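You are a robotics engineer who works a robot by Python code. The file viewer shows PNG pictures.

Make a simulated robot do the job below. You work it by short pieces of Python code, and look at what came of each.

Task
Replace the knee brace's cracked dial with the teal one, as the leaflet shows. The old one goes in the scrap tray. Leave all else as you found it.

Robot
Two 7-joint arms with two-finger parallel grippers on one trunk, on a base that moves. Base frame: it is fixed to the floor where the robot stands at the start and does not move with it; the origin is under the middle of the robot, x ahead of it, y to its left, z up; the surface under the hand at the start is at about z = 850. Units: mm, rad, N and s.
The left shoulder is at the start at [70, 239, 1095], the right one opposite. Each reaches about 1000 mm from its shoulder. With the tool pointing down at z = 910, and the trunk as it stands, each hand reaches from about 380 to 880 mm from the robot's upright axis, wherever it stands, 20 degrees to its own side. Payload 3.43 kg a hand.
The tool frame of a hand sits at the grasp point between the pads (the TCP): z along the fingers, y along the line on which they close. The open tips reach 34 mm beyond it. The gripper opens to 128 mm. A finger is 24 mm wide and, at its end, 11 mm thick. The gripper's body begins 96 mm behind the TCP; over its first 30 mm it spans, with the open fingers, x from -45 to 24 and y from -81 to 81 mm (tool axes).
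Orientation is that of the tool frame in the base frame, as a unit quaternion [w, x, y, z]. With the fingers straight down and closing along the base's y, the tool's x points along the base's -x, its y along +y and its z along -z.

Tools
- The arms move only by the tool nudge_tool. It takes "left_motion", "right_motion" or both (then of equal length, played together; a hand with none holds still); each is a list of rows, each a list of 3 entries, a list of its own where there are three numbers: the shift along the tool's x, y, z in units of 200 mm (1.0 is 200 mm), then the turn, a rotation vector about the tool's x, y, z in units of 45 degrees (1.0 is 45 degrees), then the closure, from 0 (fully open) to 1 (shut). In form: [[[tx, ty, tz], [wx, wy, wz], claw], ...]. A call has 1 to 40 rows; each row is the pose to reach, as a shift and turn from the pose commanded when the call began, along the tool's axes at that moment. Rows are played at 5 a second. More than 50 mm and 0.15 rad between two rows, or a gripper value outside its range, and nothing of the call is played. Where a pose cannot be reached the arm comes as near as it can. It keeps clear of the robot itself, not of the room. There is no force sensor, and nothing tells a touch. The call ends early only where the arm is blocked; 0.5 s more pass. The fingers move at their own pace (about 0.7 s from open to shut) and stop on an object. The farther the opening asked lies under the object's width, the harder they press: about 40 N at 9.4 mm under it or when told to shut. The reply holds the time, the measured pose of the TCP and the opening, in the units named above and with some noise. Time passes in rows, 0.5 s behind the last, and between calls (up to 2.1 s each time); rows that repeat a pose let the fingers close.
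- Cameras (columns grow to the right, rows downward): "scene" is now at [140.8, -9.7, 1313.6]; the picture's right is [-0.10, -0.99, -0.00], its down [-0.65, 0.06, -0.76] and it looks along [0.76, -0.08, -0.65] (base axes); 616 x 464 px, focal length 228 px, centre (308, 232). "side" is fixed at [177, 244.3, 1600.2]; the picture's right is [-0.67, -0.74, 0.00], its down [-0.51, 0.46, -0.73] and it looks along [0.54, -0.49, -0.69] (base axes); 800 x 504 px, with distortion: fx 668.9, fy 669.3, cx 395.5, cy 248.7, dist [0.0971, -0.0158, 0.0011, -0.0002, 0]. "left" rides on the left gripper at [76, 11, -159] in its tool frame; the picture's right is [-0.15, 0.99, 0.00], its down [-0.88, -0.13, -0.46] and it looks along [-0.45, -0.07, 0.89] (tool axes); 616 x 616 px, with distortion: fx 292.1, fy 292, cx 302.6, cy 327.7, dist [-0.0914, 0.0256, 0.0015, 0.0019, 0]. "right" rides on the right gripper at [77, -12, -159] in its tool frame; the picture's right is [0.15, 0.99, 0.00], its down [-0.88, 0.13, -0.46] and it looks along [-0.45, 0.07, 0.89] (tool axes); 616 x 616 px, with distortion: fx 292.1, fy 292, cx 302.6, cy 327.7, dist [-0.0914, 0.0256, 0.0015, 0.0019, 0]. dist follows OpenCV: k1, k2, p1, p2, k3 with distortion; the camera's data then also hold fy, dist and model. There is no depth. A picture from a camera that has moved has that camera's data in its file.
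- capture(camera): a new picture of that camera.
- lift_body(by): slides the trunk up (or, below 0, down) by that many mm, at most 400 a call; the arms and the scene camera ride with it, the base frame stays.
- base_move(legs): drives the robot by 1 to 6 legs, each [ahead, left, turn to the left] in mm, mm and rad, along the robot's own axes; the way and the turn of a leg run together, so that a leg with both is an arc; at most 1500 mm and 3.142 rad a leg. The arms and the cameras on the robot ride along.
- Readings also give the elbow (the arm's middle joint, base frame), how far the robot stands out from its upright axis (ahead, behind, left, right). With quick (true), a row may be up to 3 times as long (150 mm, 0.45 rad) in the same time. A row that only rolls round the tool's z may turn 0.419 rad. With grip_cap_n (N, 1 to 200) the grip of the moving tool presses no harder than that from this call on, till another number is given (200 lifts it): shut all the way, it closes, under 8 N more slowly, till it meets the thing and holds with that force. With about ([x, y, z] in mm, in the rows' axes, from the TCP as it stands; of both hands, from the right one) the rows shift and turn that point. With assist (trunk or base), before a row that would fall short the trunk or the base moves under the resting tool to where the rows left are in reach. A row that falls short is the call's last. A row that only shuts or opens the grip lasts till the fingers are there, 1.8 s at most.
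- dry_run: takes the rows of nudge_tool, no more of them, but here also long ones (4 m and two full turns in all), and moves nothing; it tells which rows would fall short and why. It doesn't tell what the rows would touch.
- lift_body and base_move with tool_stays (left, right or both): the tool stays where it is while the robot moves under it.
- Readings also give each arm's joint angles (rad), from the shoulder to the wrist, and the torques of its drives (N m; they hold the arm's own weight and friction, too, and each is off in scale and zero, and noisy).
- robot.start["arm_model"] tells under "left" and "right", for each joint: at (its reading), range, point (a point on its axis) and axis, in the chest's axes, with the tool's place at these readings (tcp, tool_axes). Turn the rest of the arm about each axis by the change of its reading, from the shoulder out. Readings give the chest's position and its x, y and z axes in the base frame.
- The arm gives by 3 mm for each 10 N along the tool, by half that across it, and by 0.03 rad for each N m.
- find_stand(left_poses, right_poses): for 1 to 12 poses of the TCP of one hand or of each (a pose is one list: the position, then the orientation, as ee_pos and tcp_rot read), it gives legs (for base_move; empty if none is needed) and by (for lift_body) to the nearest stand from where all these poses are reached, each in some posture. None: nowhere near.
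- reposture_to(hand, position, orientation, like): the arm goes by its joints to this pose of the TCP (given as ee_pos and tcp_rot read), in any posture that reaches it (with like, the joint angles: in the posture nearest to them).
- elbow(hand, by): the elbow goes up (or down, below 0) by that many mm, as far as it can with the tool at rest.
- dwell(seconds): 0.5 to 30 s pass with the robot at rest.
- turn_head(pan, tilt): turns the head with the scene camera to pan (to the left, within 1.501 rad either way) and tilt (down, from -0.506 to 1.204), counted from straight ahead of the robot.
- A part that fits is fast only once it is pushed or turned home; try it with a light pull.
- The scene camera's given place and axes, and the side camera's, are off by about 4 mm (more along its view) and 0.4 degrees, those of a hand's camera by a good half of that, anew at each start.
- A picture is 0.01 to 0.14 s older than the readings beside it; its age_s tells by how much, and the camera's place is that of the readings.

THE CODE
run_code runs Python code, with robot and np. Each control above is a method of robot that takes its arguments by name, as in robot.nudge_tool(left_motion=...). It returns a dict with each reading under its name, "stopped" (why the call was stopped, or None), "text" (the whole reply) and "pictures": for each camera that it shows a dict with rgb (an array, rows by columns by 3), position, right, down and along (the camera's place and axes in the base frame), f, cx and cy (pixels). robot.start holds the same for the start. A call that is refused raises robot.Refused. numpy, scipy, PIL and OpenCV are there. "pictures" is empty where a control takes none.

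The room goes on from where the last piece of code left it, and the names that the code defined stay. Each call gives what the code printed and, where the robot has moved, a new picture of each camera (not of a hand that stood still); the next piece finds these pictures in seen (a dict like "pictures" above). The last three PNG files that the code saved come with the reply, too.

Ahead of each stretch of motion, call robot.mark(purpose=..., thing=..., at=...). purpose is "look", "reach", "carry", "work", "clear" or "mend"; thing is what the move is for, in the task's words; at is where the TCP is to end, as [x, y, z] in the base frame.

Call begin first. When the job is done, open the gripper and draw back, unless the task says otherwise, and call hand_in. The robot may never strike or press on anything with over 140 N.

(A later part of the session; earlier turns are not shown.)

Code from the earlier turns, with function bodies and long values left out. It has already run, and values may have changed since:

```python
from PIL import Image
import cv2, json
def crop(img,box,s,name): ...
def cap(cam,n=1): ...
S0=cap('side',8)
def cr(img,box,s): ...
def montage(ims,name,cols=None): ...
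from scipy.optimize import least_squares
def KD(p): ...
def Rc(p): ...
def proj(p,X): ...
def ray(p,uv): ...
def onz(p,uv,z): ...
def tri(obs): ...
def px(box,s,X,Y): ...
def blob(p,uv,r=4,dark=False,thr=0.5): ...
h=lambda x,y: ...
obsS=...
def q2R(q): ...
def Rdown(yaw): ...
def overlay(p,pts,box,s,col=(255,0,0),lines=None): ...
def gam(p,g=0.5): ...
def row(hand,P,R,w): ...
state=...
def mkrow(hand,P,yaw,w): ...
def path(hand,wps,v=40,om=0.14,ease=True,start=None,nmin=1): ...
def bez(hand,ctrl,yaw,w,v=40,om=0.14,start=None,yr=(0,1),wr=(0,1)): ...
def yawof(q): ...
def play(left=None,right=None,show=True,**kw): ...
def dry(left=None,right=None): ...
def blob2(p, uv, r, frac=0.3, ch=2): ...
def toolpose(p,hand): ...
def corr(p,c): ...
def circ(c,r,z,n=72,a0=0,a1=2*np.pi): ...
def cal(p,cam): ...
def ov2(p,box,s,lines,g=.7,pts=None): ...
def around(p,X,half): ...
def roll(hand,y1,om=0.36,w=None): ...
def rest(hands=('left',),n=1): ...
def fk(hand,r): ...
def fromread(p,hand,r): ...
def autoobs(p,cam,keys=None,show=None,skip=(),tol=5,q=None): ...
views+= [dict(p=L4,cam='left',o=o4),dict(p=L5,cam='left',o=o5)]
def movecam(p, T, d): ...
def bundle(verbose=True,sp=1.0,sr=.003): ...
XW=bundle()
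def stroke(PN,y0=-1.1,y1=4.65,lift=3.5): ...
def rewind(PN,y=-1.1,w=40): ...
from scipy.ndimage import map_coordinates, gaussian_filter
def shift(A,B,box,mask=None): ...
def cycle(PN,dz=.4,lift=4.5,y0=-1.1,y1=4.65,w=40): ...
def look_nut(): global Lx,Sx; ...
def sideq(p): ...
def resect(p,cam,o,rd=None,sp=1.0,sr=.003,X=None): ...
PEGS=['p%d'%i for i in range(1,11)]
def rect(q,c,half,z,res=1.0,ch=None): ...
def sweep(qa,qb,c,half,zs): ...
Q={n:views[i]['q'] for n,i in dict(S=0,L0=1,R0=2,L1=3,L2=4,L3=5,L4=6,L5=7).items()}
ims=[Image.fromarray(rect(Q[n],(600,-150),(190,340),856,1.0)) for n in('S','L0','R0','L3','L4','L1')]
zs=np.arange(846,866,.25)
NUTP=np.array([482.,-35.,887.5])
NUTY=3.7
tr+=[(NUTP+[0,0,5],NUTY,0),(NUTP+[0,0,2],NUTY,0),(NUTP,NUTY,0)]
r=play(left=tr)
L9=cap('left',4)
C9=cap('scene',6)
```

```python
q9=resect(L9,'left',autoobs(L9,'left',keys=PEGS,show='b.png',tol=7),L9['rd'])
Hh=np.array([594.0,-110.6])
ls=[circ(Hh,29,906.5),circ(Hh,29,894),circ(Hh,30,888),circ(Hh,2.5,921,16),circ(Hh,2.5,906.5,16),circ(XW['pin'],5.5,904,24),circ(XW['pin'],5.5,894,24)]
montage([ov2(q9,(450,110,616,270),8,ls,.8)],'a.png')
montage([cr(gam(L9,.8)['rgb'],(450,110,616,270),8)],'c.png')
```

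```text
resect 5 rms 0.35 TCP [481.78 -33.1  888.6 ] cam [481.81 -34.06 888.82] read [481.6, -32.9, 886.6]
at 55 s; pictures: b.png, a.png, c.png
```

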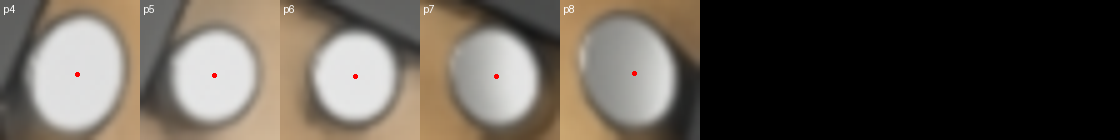

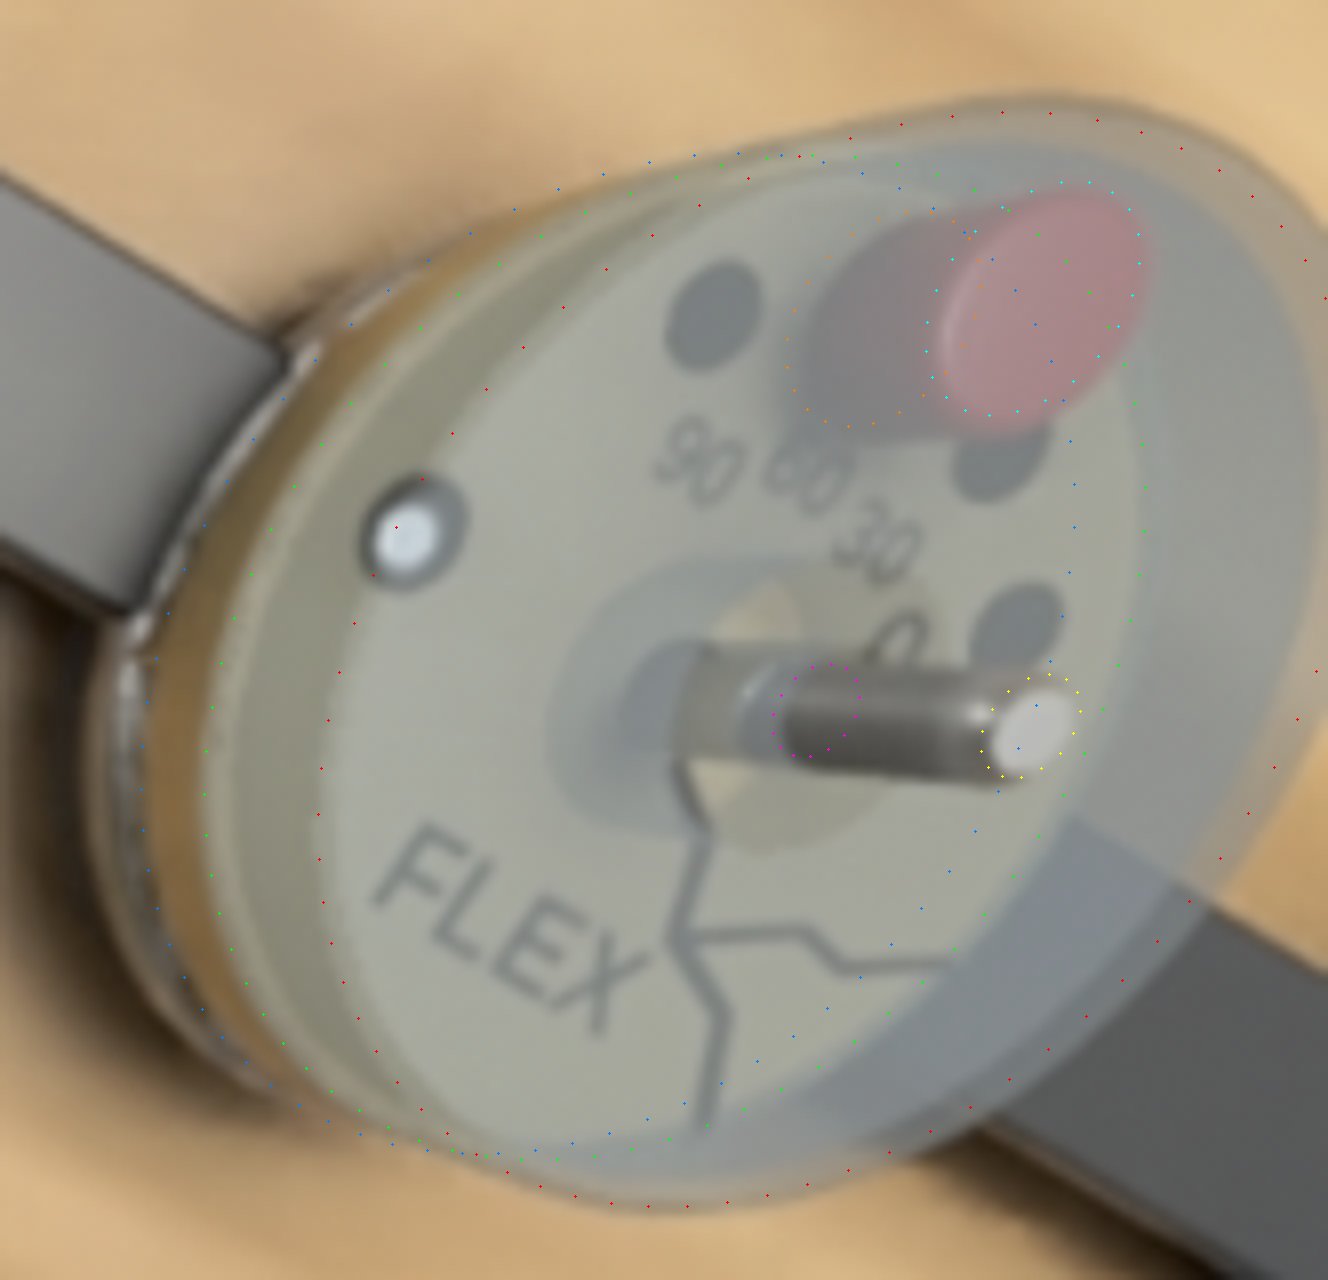

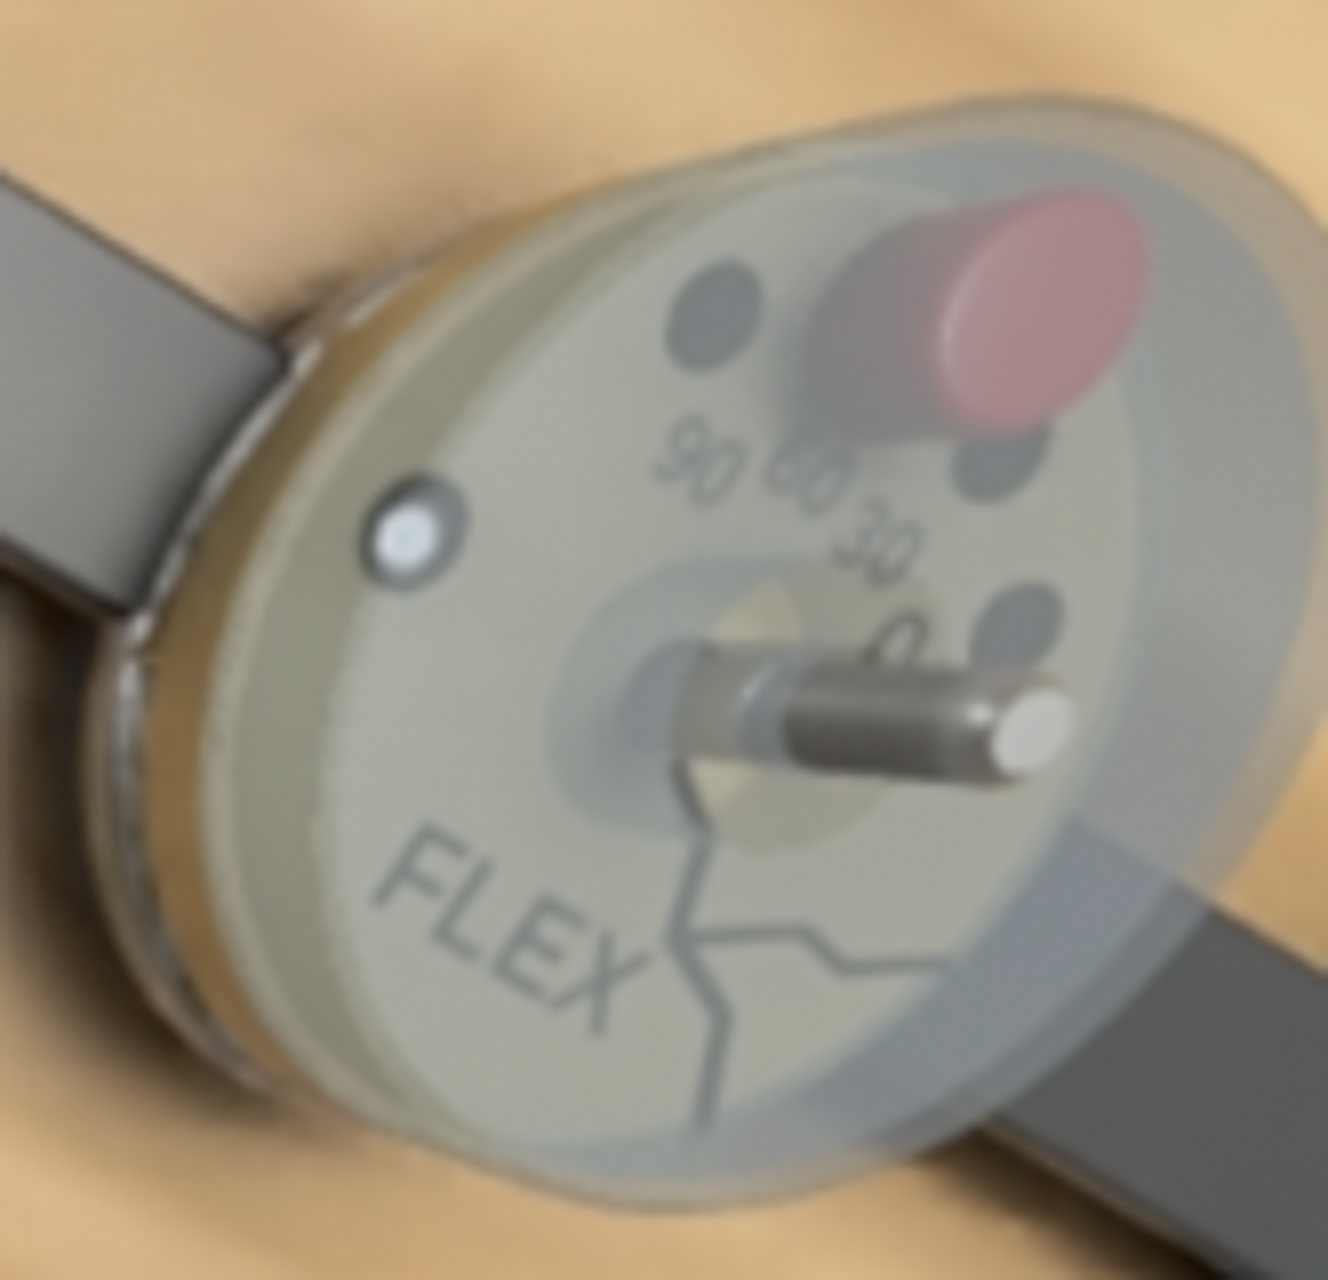

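```python
robot.mark(purpose='clear',thing='nut',at=[482,-35,900])
P=NUTP-[0,0,1]
r=play(left=[(P,NUTY,0),(P,NUTY,36),(P,NUTY,46)])
Lnut_down=cap('left',4); Lnut_down['rd']=dict(r)
robot.mark(purpose='reach',thing='cover',at=[594,-110.6,945])
COVY=3.15
tr=bez('left',[[482,-35,990],[560,-90,1010],[594.6,-112.2,1000],[594.6,-112.2,945]],COVY,76,v=34,yr=(.12,.85),wr=(0.05,.6))
print(np.array([np.r_[t[0],t[1],t[2]] for t in tr]))
r=play(left=tr)
L10=cap('left',4); L10['rd']=dict(r); S10=cap('side',6)
q10=resect(L10,'left',autoobs(L10,'left',keys=PEGS,show='b.png',tol=7),r)
montage([cr(gam(L10,.7)['rgb'],(225,230,375,360),6),cr(gam(S10,.6)['rgb'],(350,430,430,500),8),cr(gam(Lnut_down,.6)['rgb'],(255,260,345,350),8)],'a.png',2)
```

```text
left t 56.4 pos [481.5 -33.5 885.3] err [-0.5  1.5 -1.2] roterr [0.003, 0.003, 0.003] w 45.8 
   q [1.965, 0.169, -1.939, 1.944, -1.295, 1.171, 2.206] tau [25.66, 1.38, 8.49, -1.08, -0.19, 0.12, -0.07]
[[ 482.78  -35.55  902.86    3.7    47.17]
 [ 489.62  -40.35  934.46    3.63   54.96]
 [ 504.21  -50.55  961.82    3.52   62.75]
 [ 525.49  -65.32  981.69    3.41   70.55]
 [ 551.09  -82.94  991.59    3.31   76.  ]
 [ 577.54 -100.89  986.86    3.2    76.  ]
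 [ 593.19 -111.28  961.28    3.15   76.  ]
 [ 594.6  -112.2   945.      3.15   76.  ]]
left t 58.6 pos [ 593.8 -110.3  945.5] err [-0.8  1.9  0.5] roterr [0.004, 0.002, 0.002] w 76.4 
   q [1.89, 0.003, -1.789, 1.391, -1.215, 1.426, 1.337] tau [27.57, 2.12, 8.77, -2.02, -0.27, 0.05, -0.02]
resect 10 rms 0.57 TCP [ 593.42 -110.64  947.33] cam [ 593.74 -109.85  946.46] read [593.8, -110.3, 945.5]
at 59 s; pictures: scene, left, side, b.png, a.png
```

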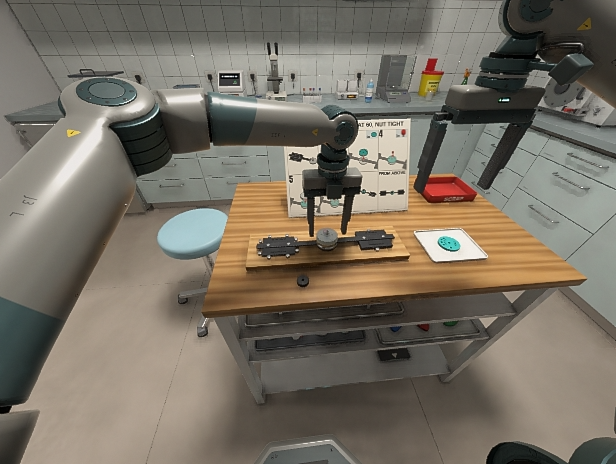

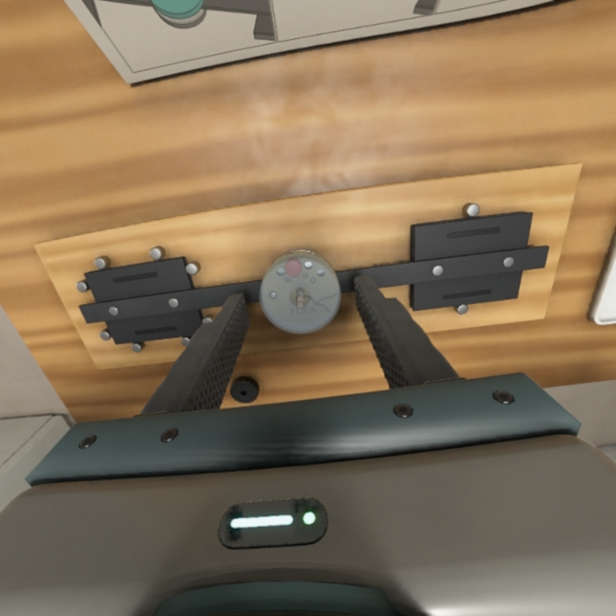

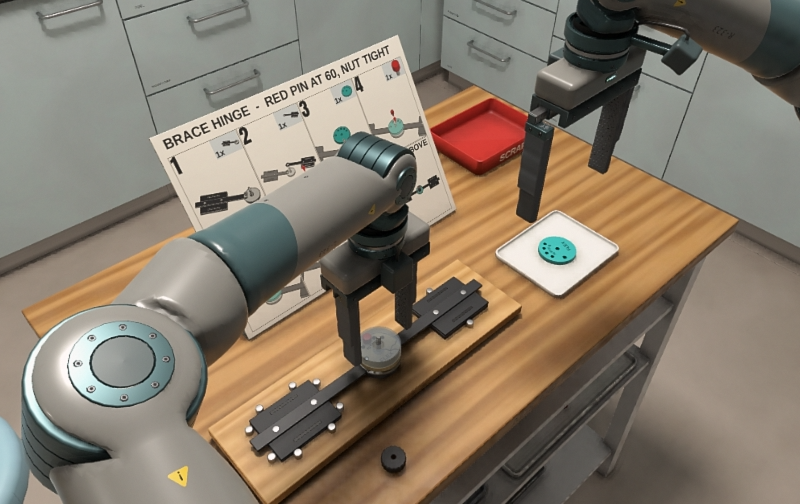

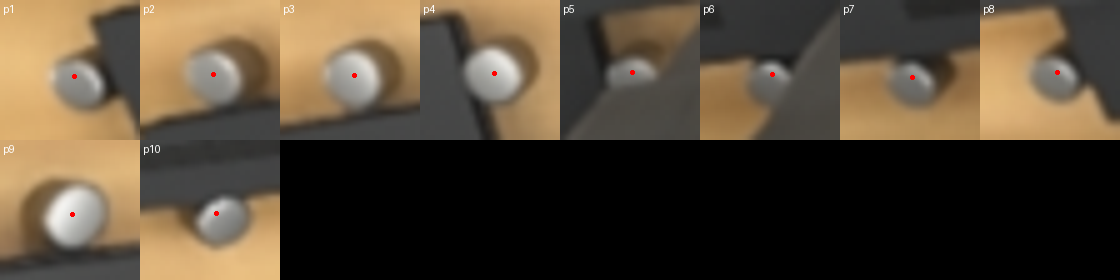

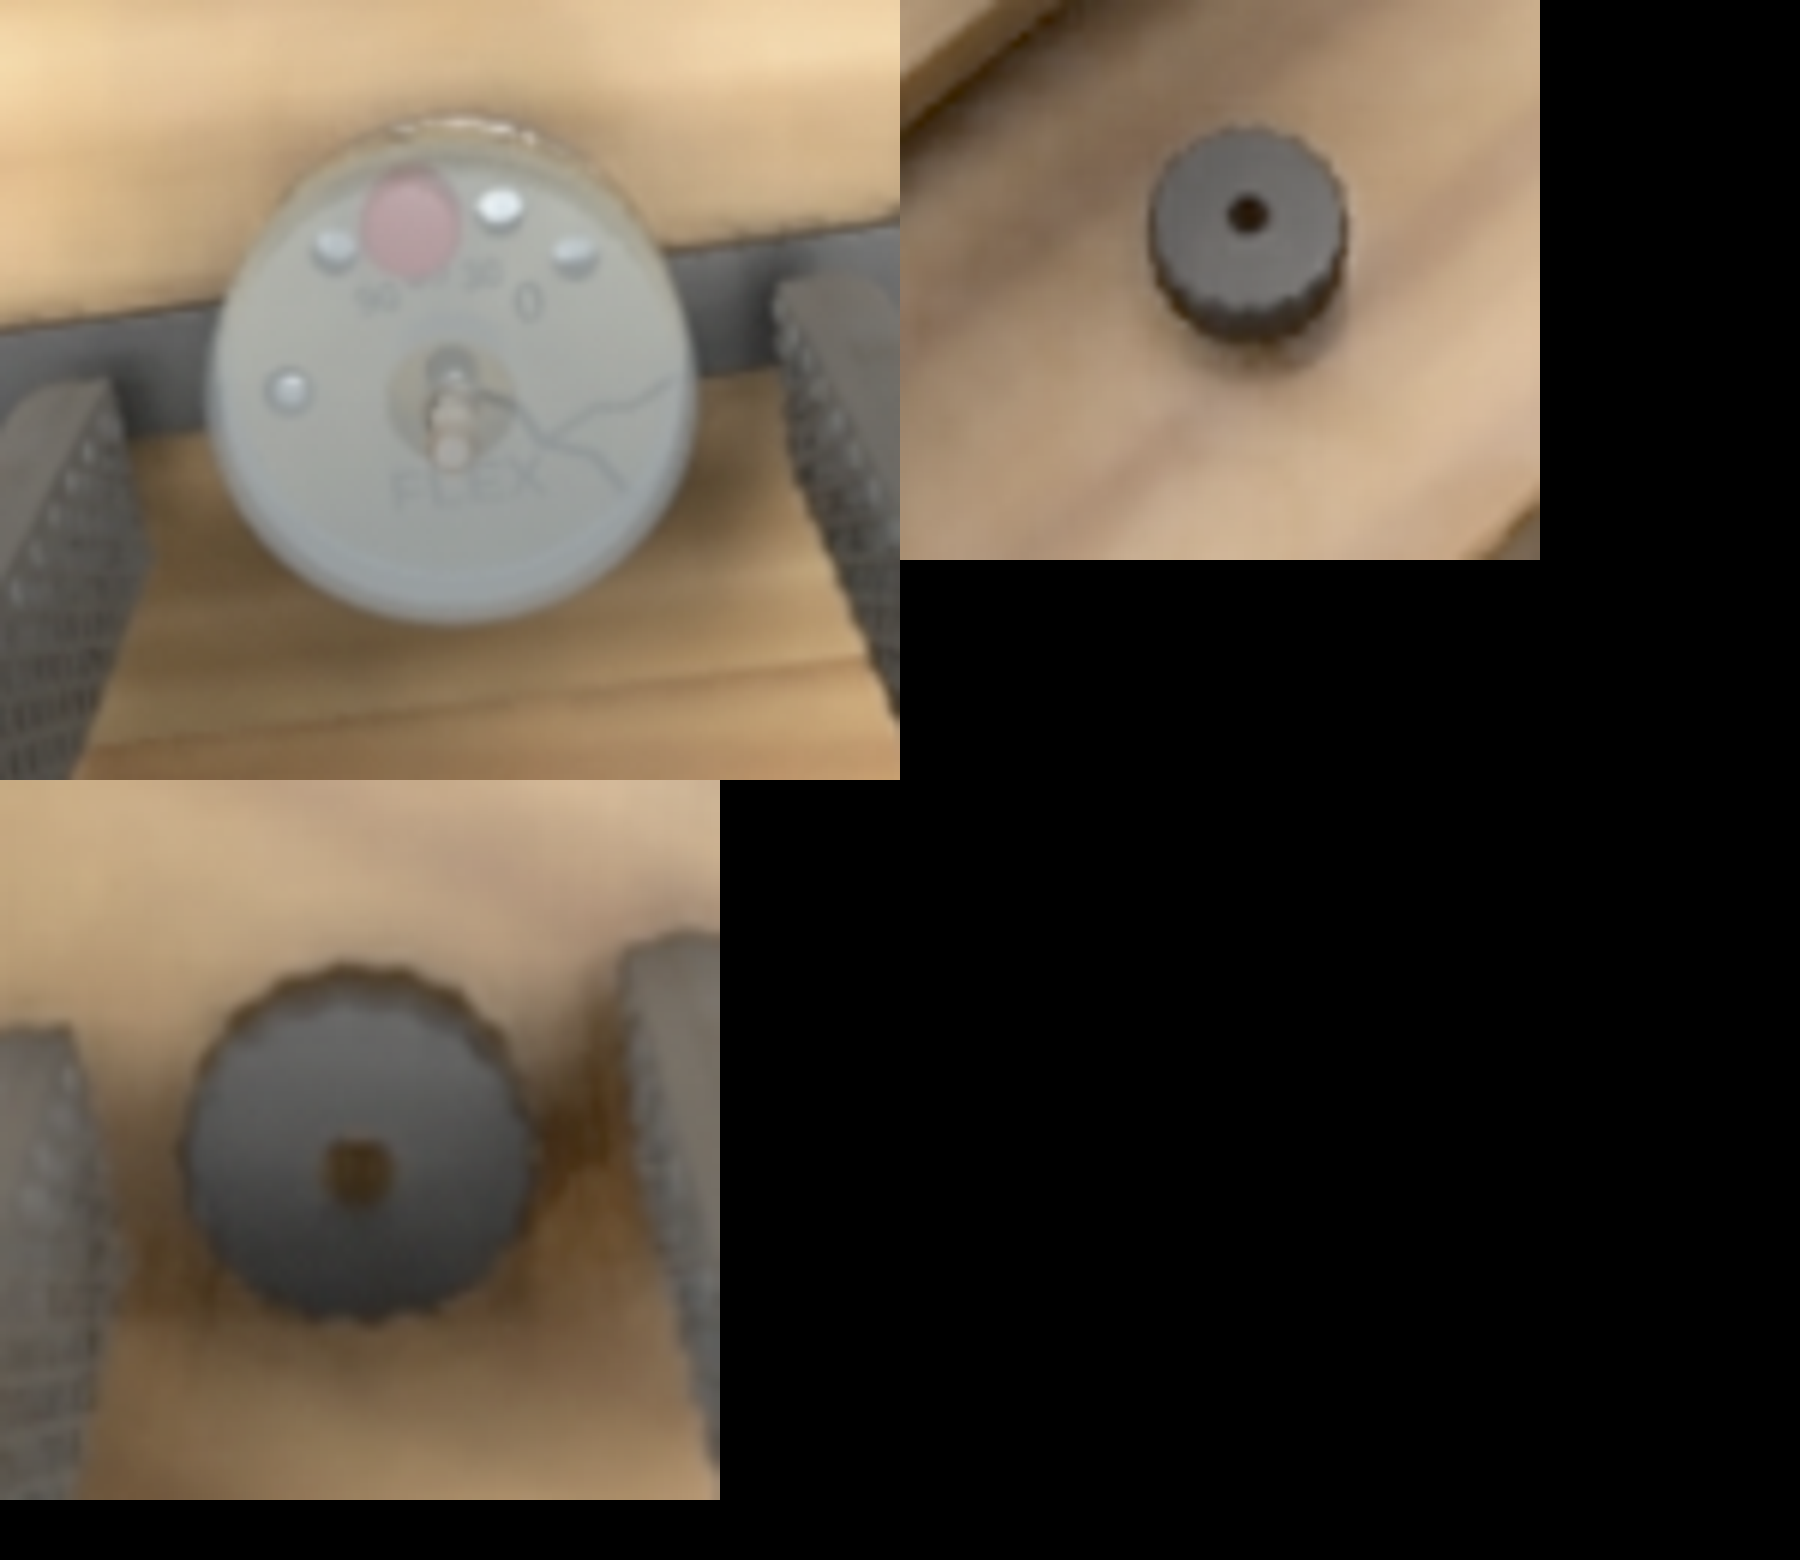

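```python
def edgefit(q,c,r,z,score,arcs=None,w=2.5,fixr=False,n=120,it=3,ret=False):
    """fit a horizontal circle to the strongest radial step of score(rgb)"""
    G=gaussian_filter(score(q['rgb'].astype(float)),.5); c=np.array(c[:2],float)
    for _ in range(it):
        ts=np.linspace(0,2*np.pi,n,endpoint=False)
        if arcs: ts=np.concatenate([np.radians(np.arange(a,b,360/n)) for a,b in arcs])
        ds=np.arange(-w,w+.01,.05); pts=[]
        for t in ts:
            u=np.array([np.cos(t),np.sin(t)]); P=np.c_[c+(r+ds)[:,None]*u,np.full(len(ds),z)]; uv=proj(q,P)
            g=map_coordinates(G,[uv[:,1],uv[:,0]],order=3); d=-np.gradient(gaussian_filter(g,3)); i=np.argmax(d[3:-3])+3; pts.append(P[i,:2])
        pts=np.array(pts)
        s=least_squares(lambda x:np.linalg.norm(pts-x[:2],axis=1)-(r if fixr else x[2]),np.r_[c,r],loss='soft_l1',f_scale=.15); c=s.x[:2]; r=r if fixr else s.x[2]
    return np.r_[c,r,np.median(np.abs(s.fun))]
o=autoobs(L10,'left',keys=['p2','p3','p4','p9'],tol=7)
o['b1']=np.array([35.5,244.5]); o['b3']=np.array([581.5,164.]); o['b2']=np.array([545.,318.5])
q10=resect(L10,'left',o,L10['rd'])
blue=lambda a:a[...,2]-a[...,0]
print('stud',onz(q10,px((225,230),6,452,452),921.4),'peg',onz(q10,px((225,230),6,289,389),894.8),'pin',onz(q10,px((225,230),6,411,228),904.5))
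print('cover top',edgefit(q10,[594,-110.6],29.5,907.3,blue,arcs=[(100,260)]))
for nm,(X,Y) in dict(h90=(335,248),h30=(500,208),h0=(574,253)).items(): print(nm,onz(q10,px((225,230),6,X,Y),895))
montage([cr(gam(L10,.8)['rgb'],b,10) for b in [(20,230,60,270),(560,145,600,185),(525,298,565,338),(75,350,115,390)]],'a.png')
```

```text
resect 7 rms 1.01 TCP [ 593.35 -110.37  946.6 ] cam [ 593.74 -109.85  946.46] read [593.8, -110.3, 945.5]
stud [[ 593.53 -110.12  921.4 ]] peg [[594.07 -88.98 894.8 ]] pin [[ 615.1  -108.21  904.5 ]]
cover top [ 593.72 -109.85   29.59    0.1 ]
h90 [[611.4  -97.92 895.  ]]
h30 [[ 613.52 -118.52  895.  ]]
h0 [[ 606.73 -126.74  895.  ]]
at 59 s; pictures: a.png
```

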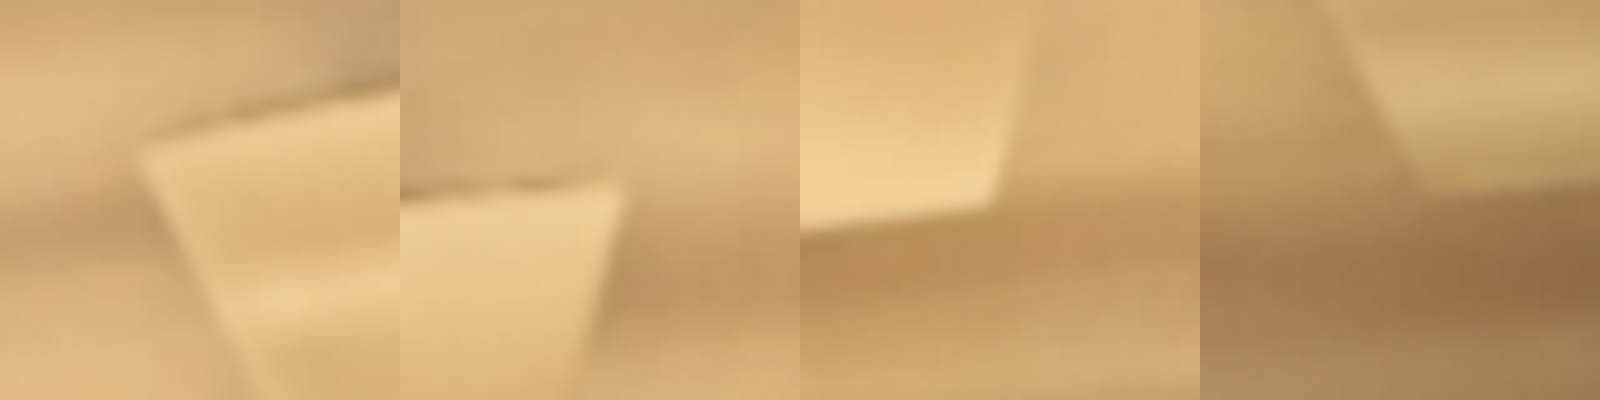

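```python
robot.mark(purpose='reach',thing='cover',at=[594,-110,931.5])
P=np.array([594.9,-111.8,930.5])
r=play(left=[(P+[0,0,8],COVY,74),(P+[0,0,2],COVY,70),(P,COVY,66)])
r=play(left=[(P,COVY,0)],grip_cap_n=20)
Lcov=cap('left',4); Lcov['rd']=dict(r)
robot.mark(purpose='carry',thing='cover',at=[594,-110,941])
r=play(left=[(P+[0,0,z],COVY,0) for z in (3,7,11)])
Sx=cap('side',6); Lx=cap('left',3)
print({k:np.round(blob2(Sx,obsS[k],4.5,.4)-blob2(S0,obsS[k],4.5,.4),1).tolist() for k in ['r1','r2','r4']})
montage([cr(gam(p,.6)['rgb'],(335,305,425,395),7) for p in (S10,Sx)]+[cr(gam(p,.6)['rgb'],(240,240,360,360),5.25) for p in (Lcov,Lx)],'a.png',2)
```

```text
left t 59.6 pos [ 594.3 -110.2  930.5] err [-0.6  1.6  0. ] roterr [0.004, 0.002, 0.002] w 66.0 
   q [1.873, 0.0, -1.803, 1.396, -1.23, 1.408, 1.342] tau [27.69, 2.84, 8.46, -2.07, -0.18, -0.02, 0.01]
left t 60.5 pos [ 594.3 -109.8  930.2] err [-0.6  2.  -0.3] roterr [-0.0, 0.002, 0.002] w 58.5 
   q [1.871, 0.005, -1.801, 1.403, -1.234, 1.403, 1.346] tau [28.48, 3.14, 8.83, -1.53, -0.15, 0.17, -0.09]
left t 61.4 pos [ 593.4 -110.5  942.2] err [-1.5  1.3  0.7] roterr [-0.002, -0.0, 0.002] w 58.5 
   q [1.883, 0.005, -1.792, 1.396, -1.223, 1.415, 1.34] tau [29.31, 1.98, 9.29, -3.03, -0.08, 0.0, -0.18]
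{'r1': [0.3, -0.1], 'r2': [0.5, 0.2], 'r4': [0.0, -0.1]}
at 61 s; pictures: scene, left, side, a.png
```

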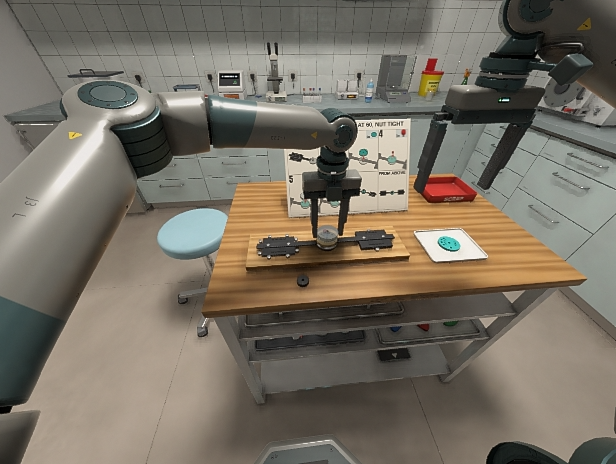

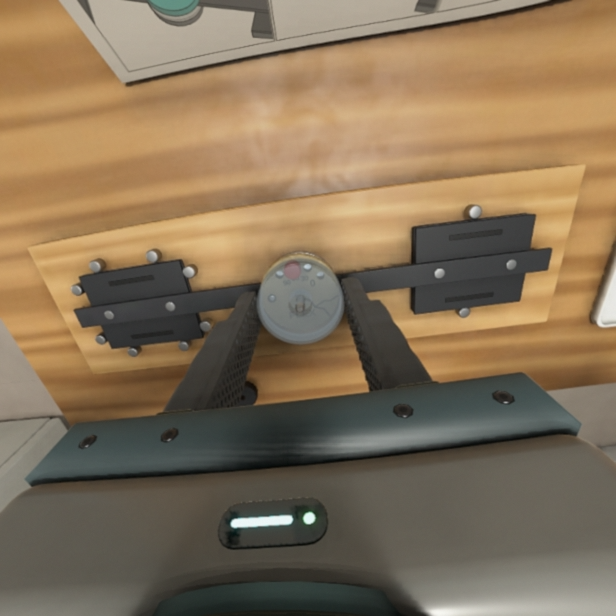

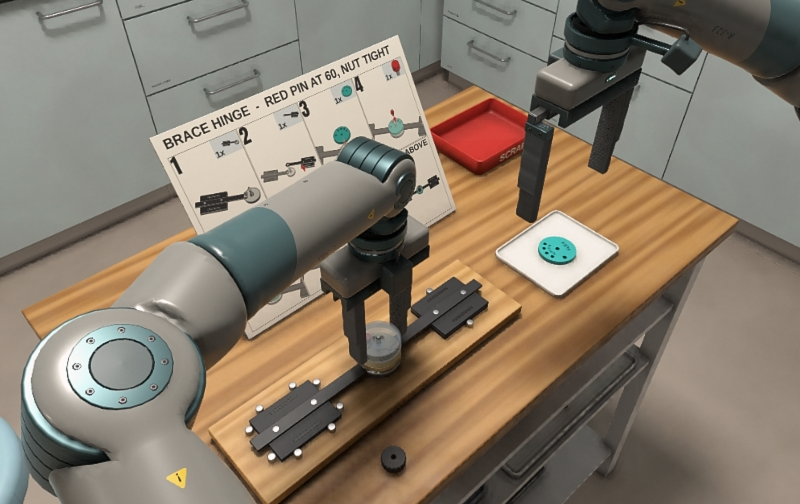

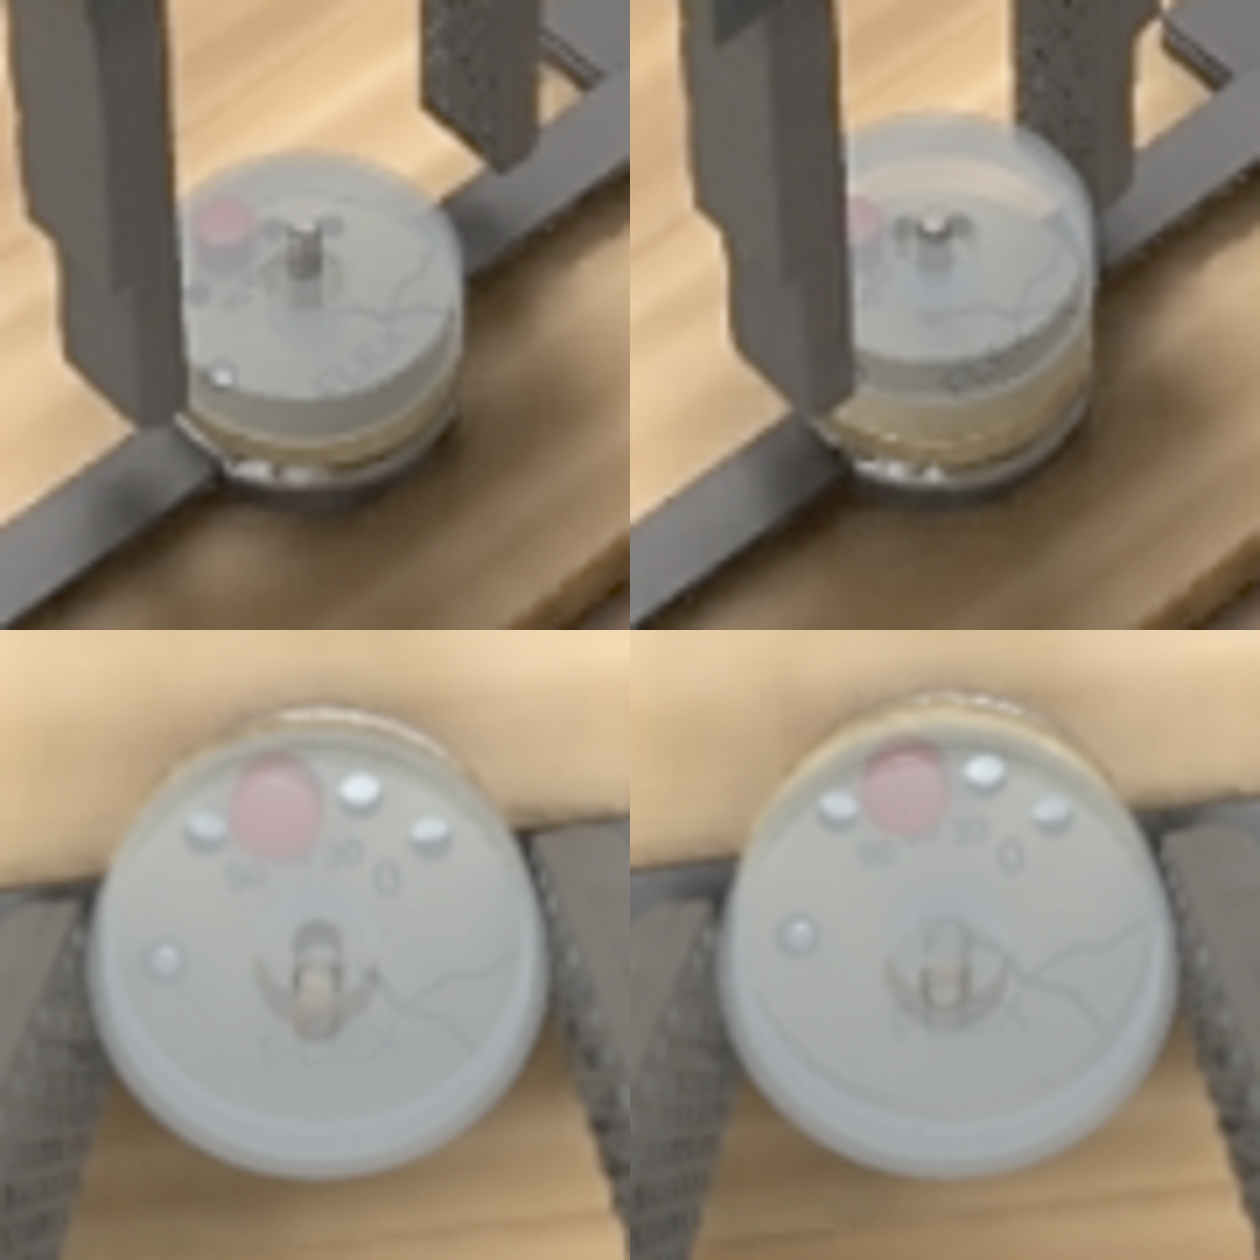

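```python
Lcov_mid=Lx
COVP=np.array([481.,-122.,885.0])
P=state['left']['P']
tr=[(P+[0,0,z],COVY,0) for z in (7,15,24)]
tr+=bez('left',[P+[0,0,50],[481,-122,1000],[481,-122,897]],COVY,0,v=32,start=tr[-1])
tr+=[(COVP+[0,0,5],COVY,0),(COVP+[0,0,1.5],COVY,0),(COVP,COVY,0)]
print(np.array([t[0] for t in tr]))
robot.mark(purpose='carry',thing='cover',at=COVP.tolist())
r=play(left=tr)
L11=cap('left',4); L11['rd']=dict(r)
q11=resect(L11,'left',autoobs(L11,'left',keys=PEGS,show='b.png',tol=7),r)
montage([cr(gam(L11,.7)['rgb'],(240,255,360,375),6),cr(gam(L11,.8)['rgb'],around(q11,[594,-110,900],80),5)],'a.png',2)
```

```text
[[ 594.9  -111.8   948.5 ]
 [ 594.9  -111.8   956.5 ]
 [ 594.9  -111.8   965.5 ]
 [ 586.64 -112.54  976.51]
 [ 558.75 -115.04  982.41]
 [ 530.54 -117.56  977.3 ]
 [ 506.01 -119.76  962.51]
 [ 489.25 -121.26  939.23]
 [ 481.8  -121.93  911.43]
 [ 481.   -122.    897.  ]
 [ 481.   -122.    890.  ]
 [ 481.   -122.    886.5 ]
 [ 481.   -122.    885.  ]]
left t 64.3 pos [ 479.1 -119.2  886.3] err [-1.9  2.8  1.3] roterr [-0.002, -0.0, 0.002] w 58.5 
   q [1.892, -0.002, -1.843, 1.765, -1.297, 1.25, 1.689] tau [24.74, 3.37, 9.34, -1.92, -0.02, 0.24, -0.11]
resect 4 rms 0.36 TCP [ 480.67 -120.3   886.44] cam [ 479.51 -120.16  887.2 ] read [479.1, -119.2, 886.3]
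at 64 s; pictures: scene, left, side, b.png, a.png
```

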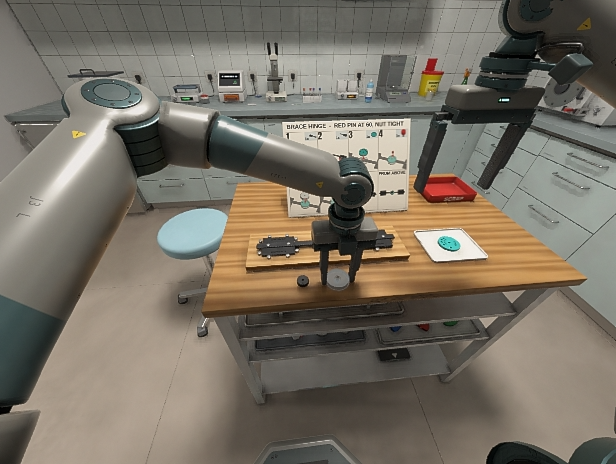

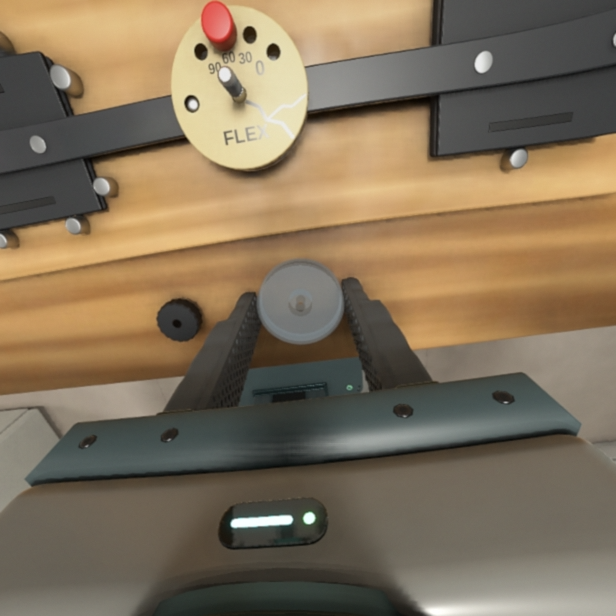

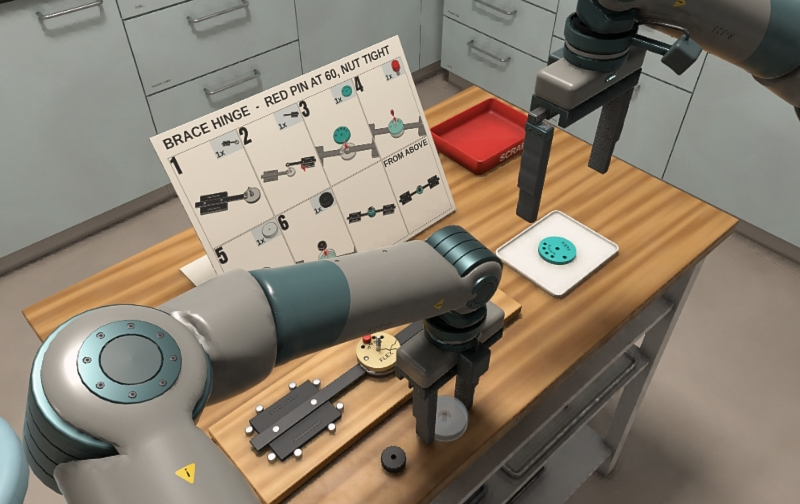

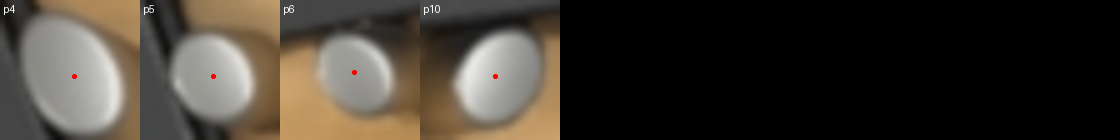

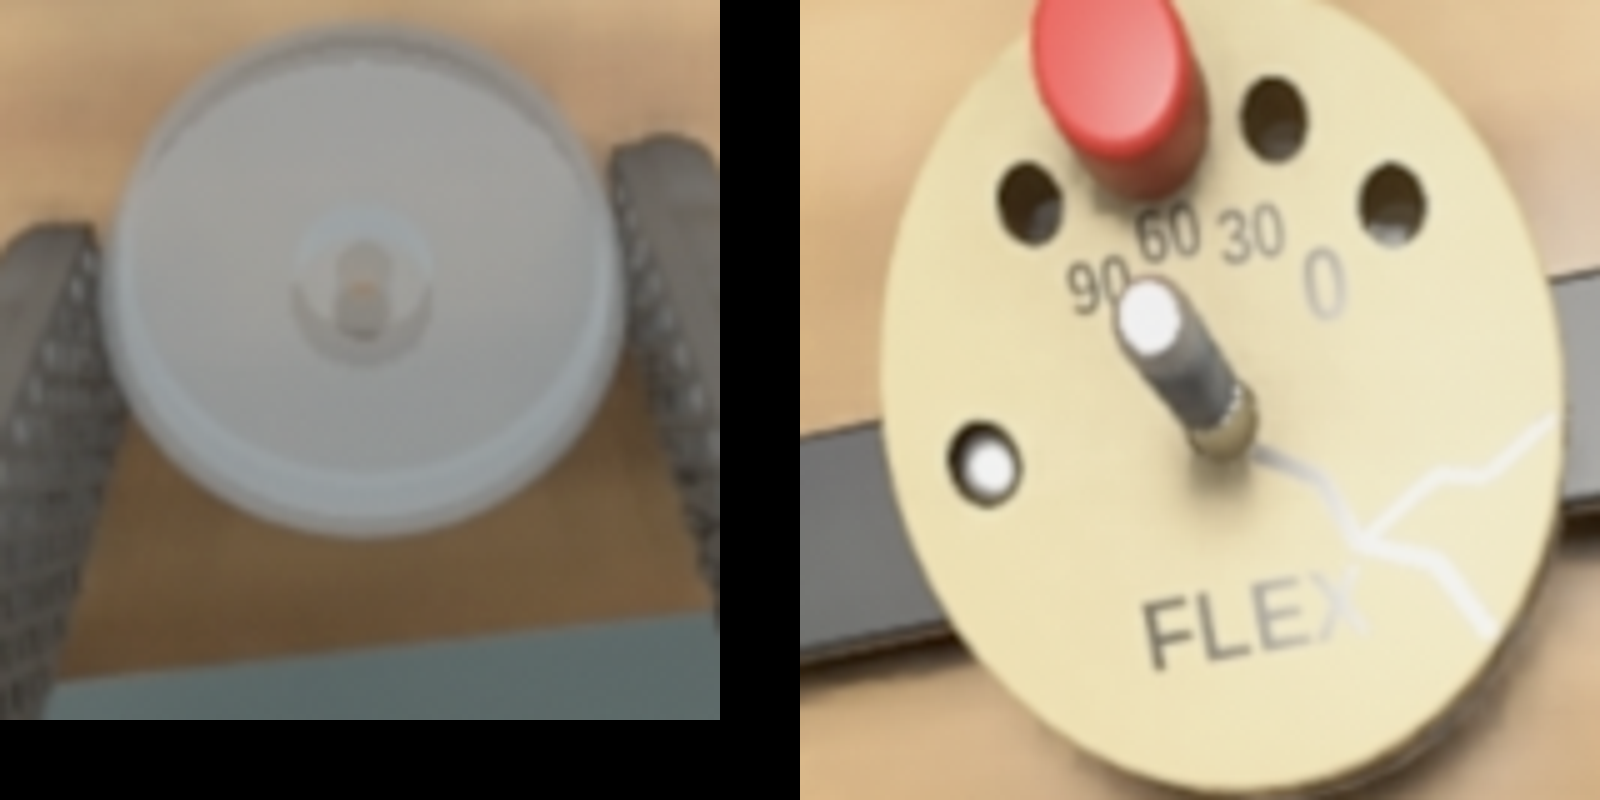

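```python
b=around(q11,[594,-110,900],80)
cream=lambda a:a[...,1]+a[...,2]
for nm,(X,Y),z in [('stud',(1150,315),921.4),('peg',(988,468),894.3),('peghole',(985,463),895),('h90',(1030,203),895),('h30',(1275,118),895),('h0',(1392,204),895),('chole',(1222,418),895)]:
    print(nm,onz(q11,px(b,5,X-800,Y),z))
print('dial',edgefit(q11,[594,-110],29.5,895,cream,arcs=[(60,300)]))
print('stud tri',tri([(q11,px(b,5,350,315)),(q10,px((225,230),6,452,452)),(q9,px((450,110),8,1032,729))]))
print('h0 tri',tri([(q11,px(b,5,592,204)),(q9,px((450,110),8,1016,635))]),'h90',tri([(q11,px(b,5,230,203)),(q9,px((450,110),8,714,315))]))
print('pin top',tri([(q10,px((225,230),6,411,228)),(q9,px((450,110),8,1045,305))]))
robot.mark(purpose='clear',thing='cover',at=[481,-121,900])
r=play(left=[(COVP,COVY,66),(COVP,COVY,74)])
Lcov_down=cap('left',4); Lcov_down['rd']=dict(r)
robot.mark(purpose='reach',thing='red pin',at=[615.3,-108.2,946])
tr=bez('left',[[481,-122,990],[570,-114,1012],[616,-110,1005],[616,-110,946]],COVY,26,v=34,wr=(0.2,.7))
r=play(left=tr)
L12=cap('left',4); L12['rd']=dict(r); S12=cap('side',6)
montage([cr(gam(L12,.8)['rgb'],(235,245,365,375),7),cr(gam(S12,.6)['rgb'],(335,300,425,390),8)],'a.png',2)
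```

```text
stud [[ 594.   -110.64  921.4 ]]
peg [[594.23 -89.48 894.3 ]]
peghole [[594.45 -89.52 895.  ]]
h90 [[611.33 -98.09 895.  ]]
h30 [[ 613.51 -118.93  895.  ]]
h0 [[ 606.66 -127.21  895.  ]]
chole [[ 594.27 -110.44  895.  ]]
dial [ 594.12 -110.3    28.99    0.05]
stud tri (array([ 593.79, -110.38,  921.62]), [array([-0.8,  0.7]), array([ 0.3, -0.3]), array([0.3, 0.1])])
h0 tri (array([ 606.22, -127.24,  895.68]), [array([0.1, 0.6]), array([ 0.4, -0.4])]) h90 (array([611.31, -98.09, 894.96]), [array([0. , 0.1]), array([ 0.1, -0.1])])
pin top (array([ 615.35, -108.19,  905.14]), [array([-0.1, -0.1]), array([0. , 0.3])])
left t 65.2 pos [ 480.1 -118.8  884.6] err [-0.9  3.2 -0.4] roterr [-0.0, 0.002, 0.002] w 73.8 
   q [1.89, -0.005, -1.845, 1.761, -1.297, 1.251, 1.688] tau [24.66, 2.72, 8.85, -2.15, -0.08, 0.2, -0.03]
left t 67.5 pos [ 612.4 -105.9  947. ] err [-3.6  4.1  1. ] roterr [0.002, 0.004, -0.0] w 32.5 
   q [1.88, -0.002, -1.789, 1.323, -1.216, 1.445, 1.278] tau [28.23, 2.13, 8.25, -2.17, -0.02, 0.21, -0.07]
at 68 s; pictures: scene, left, side, a.png
```

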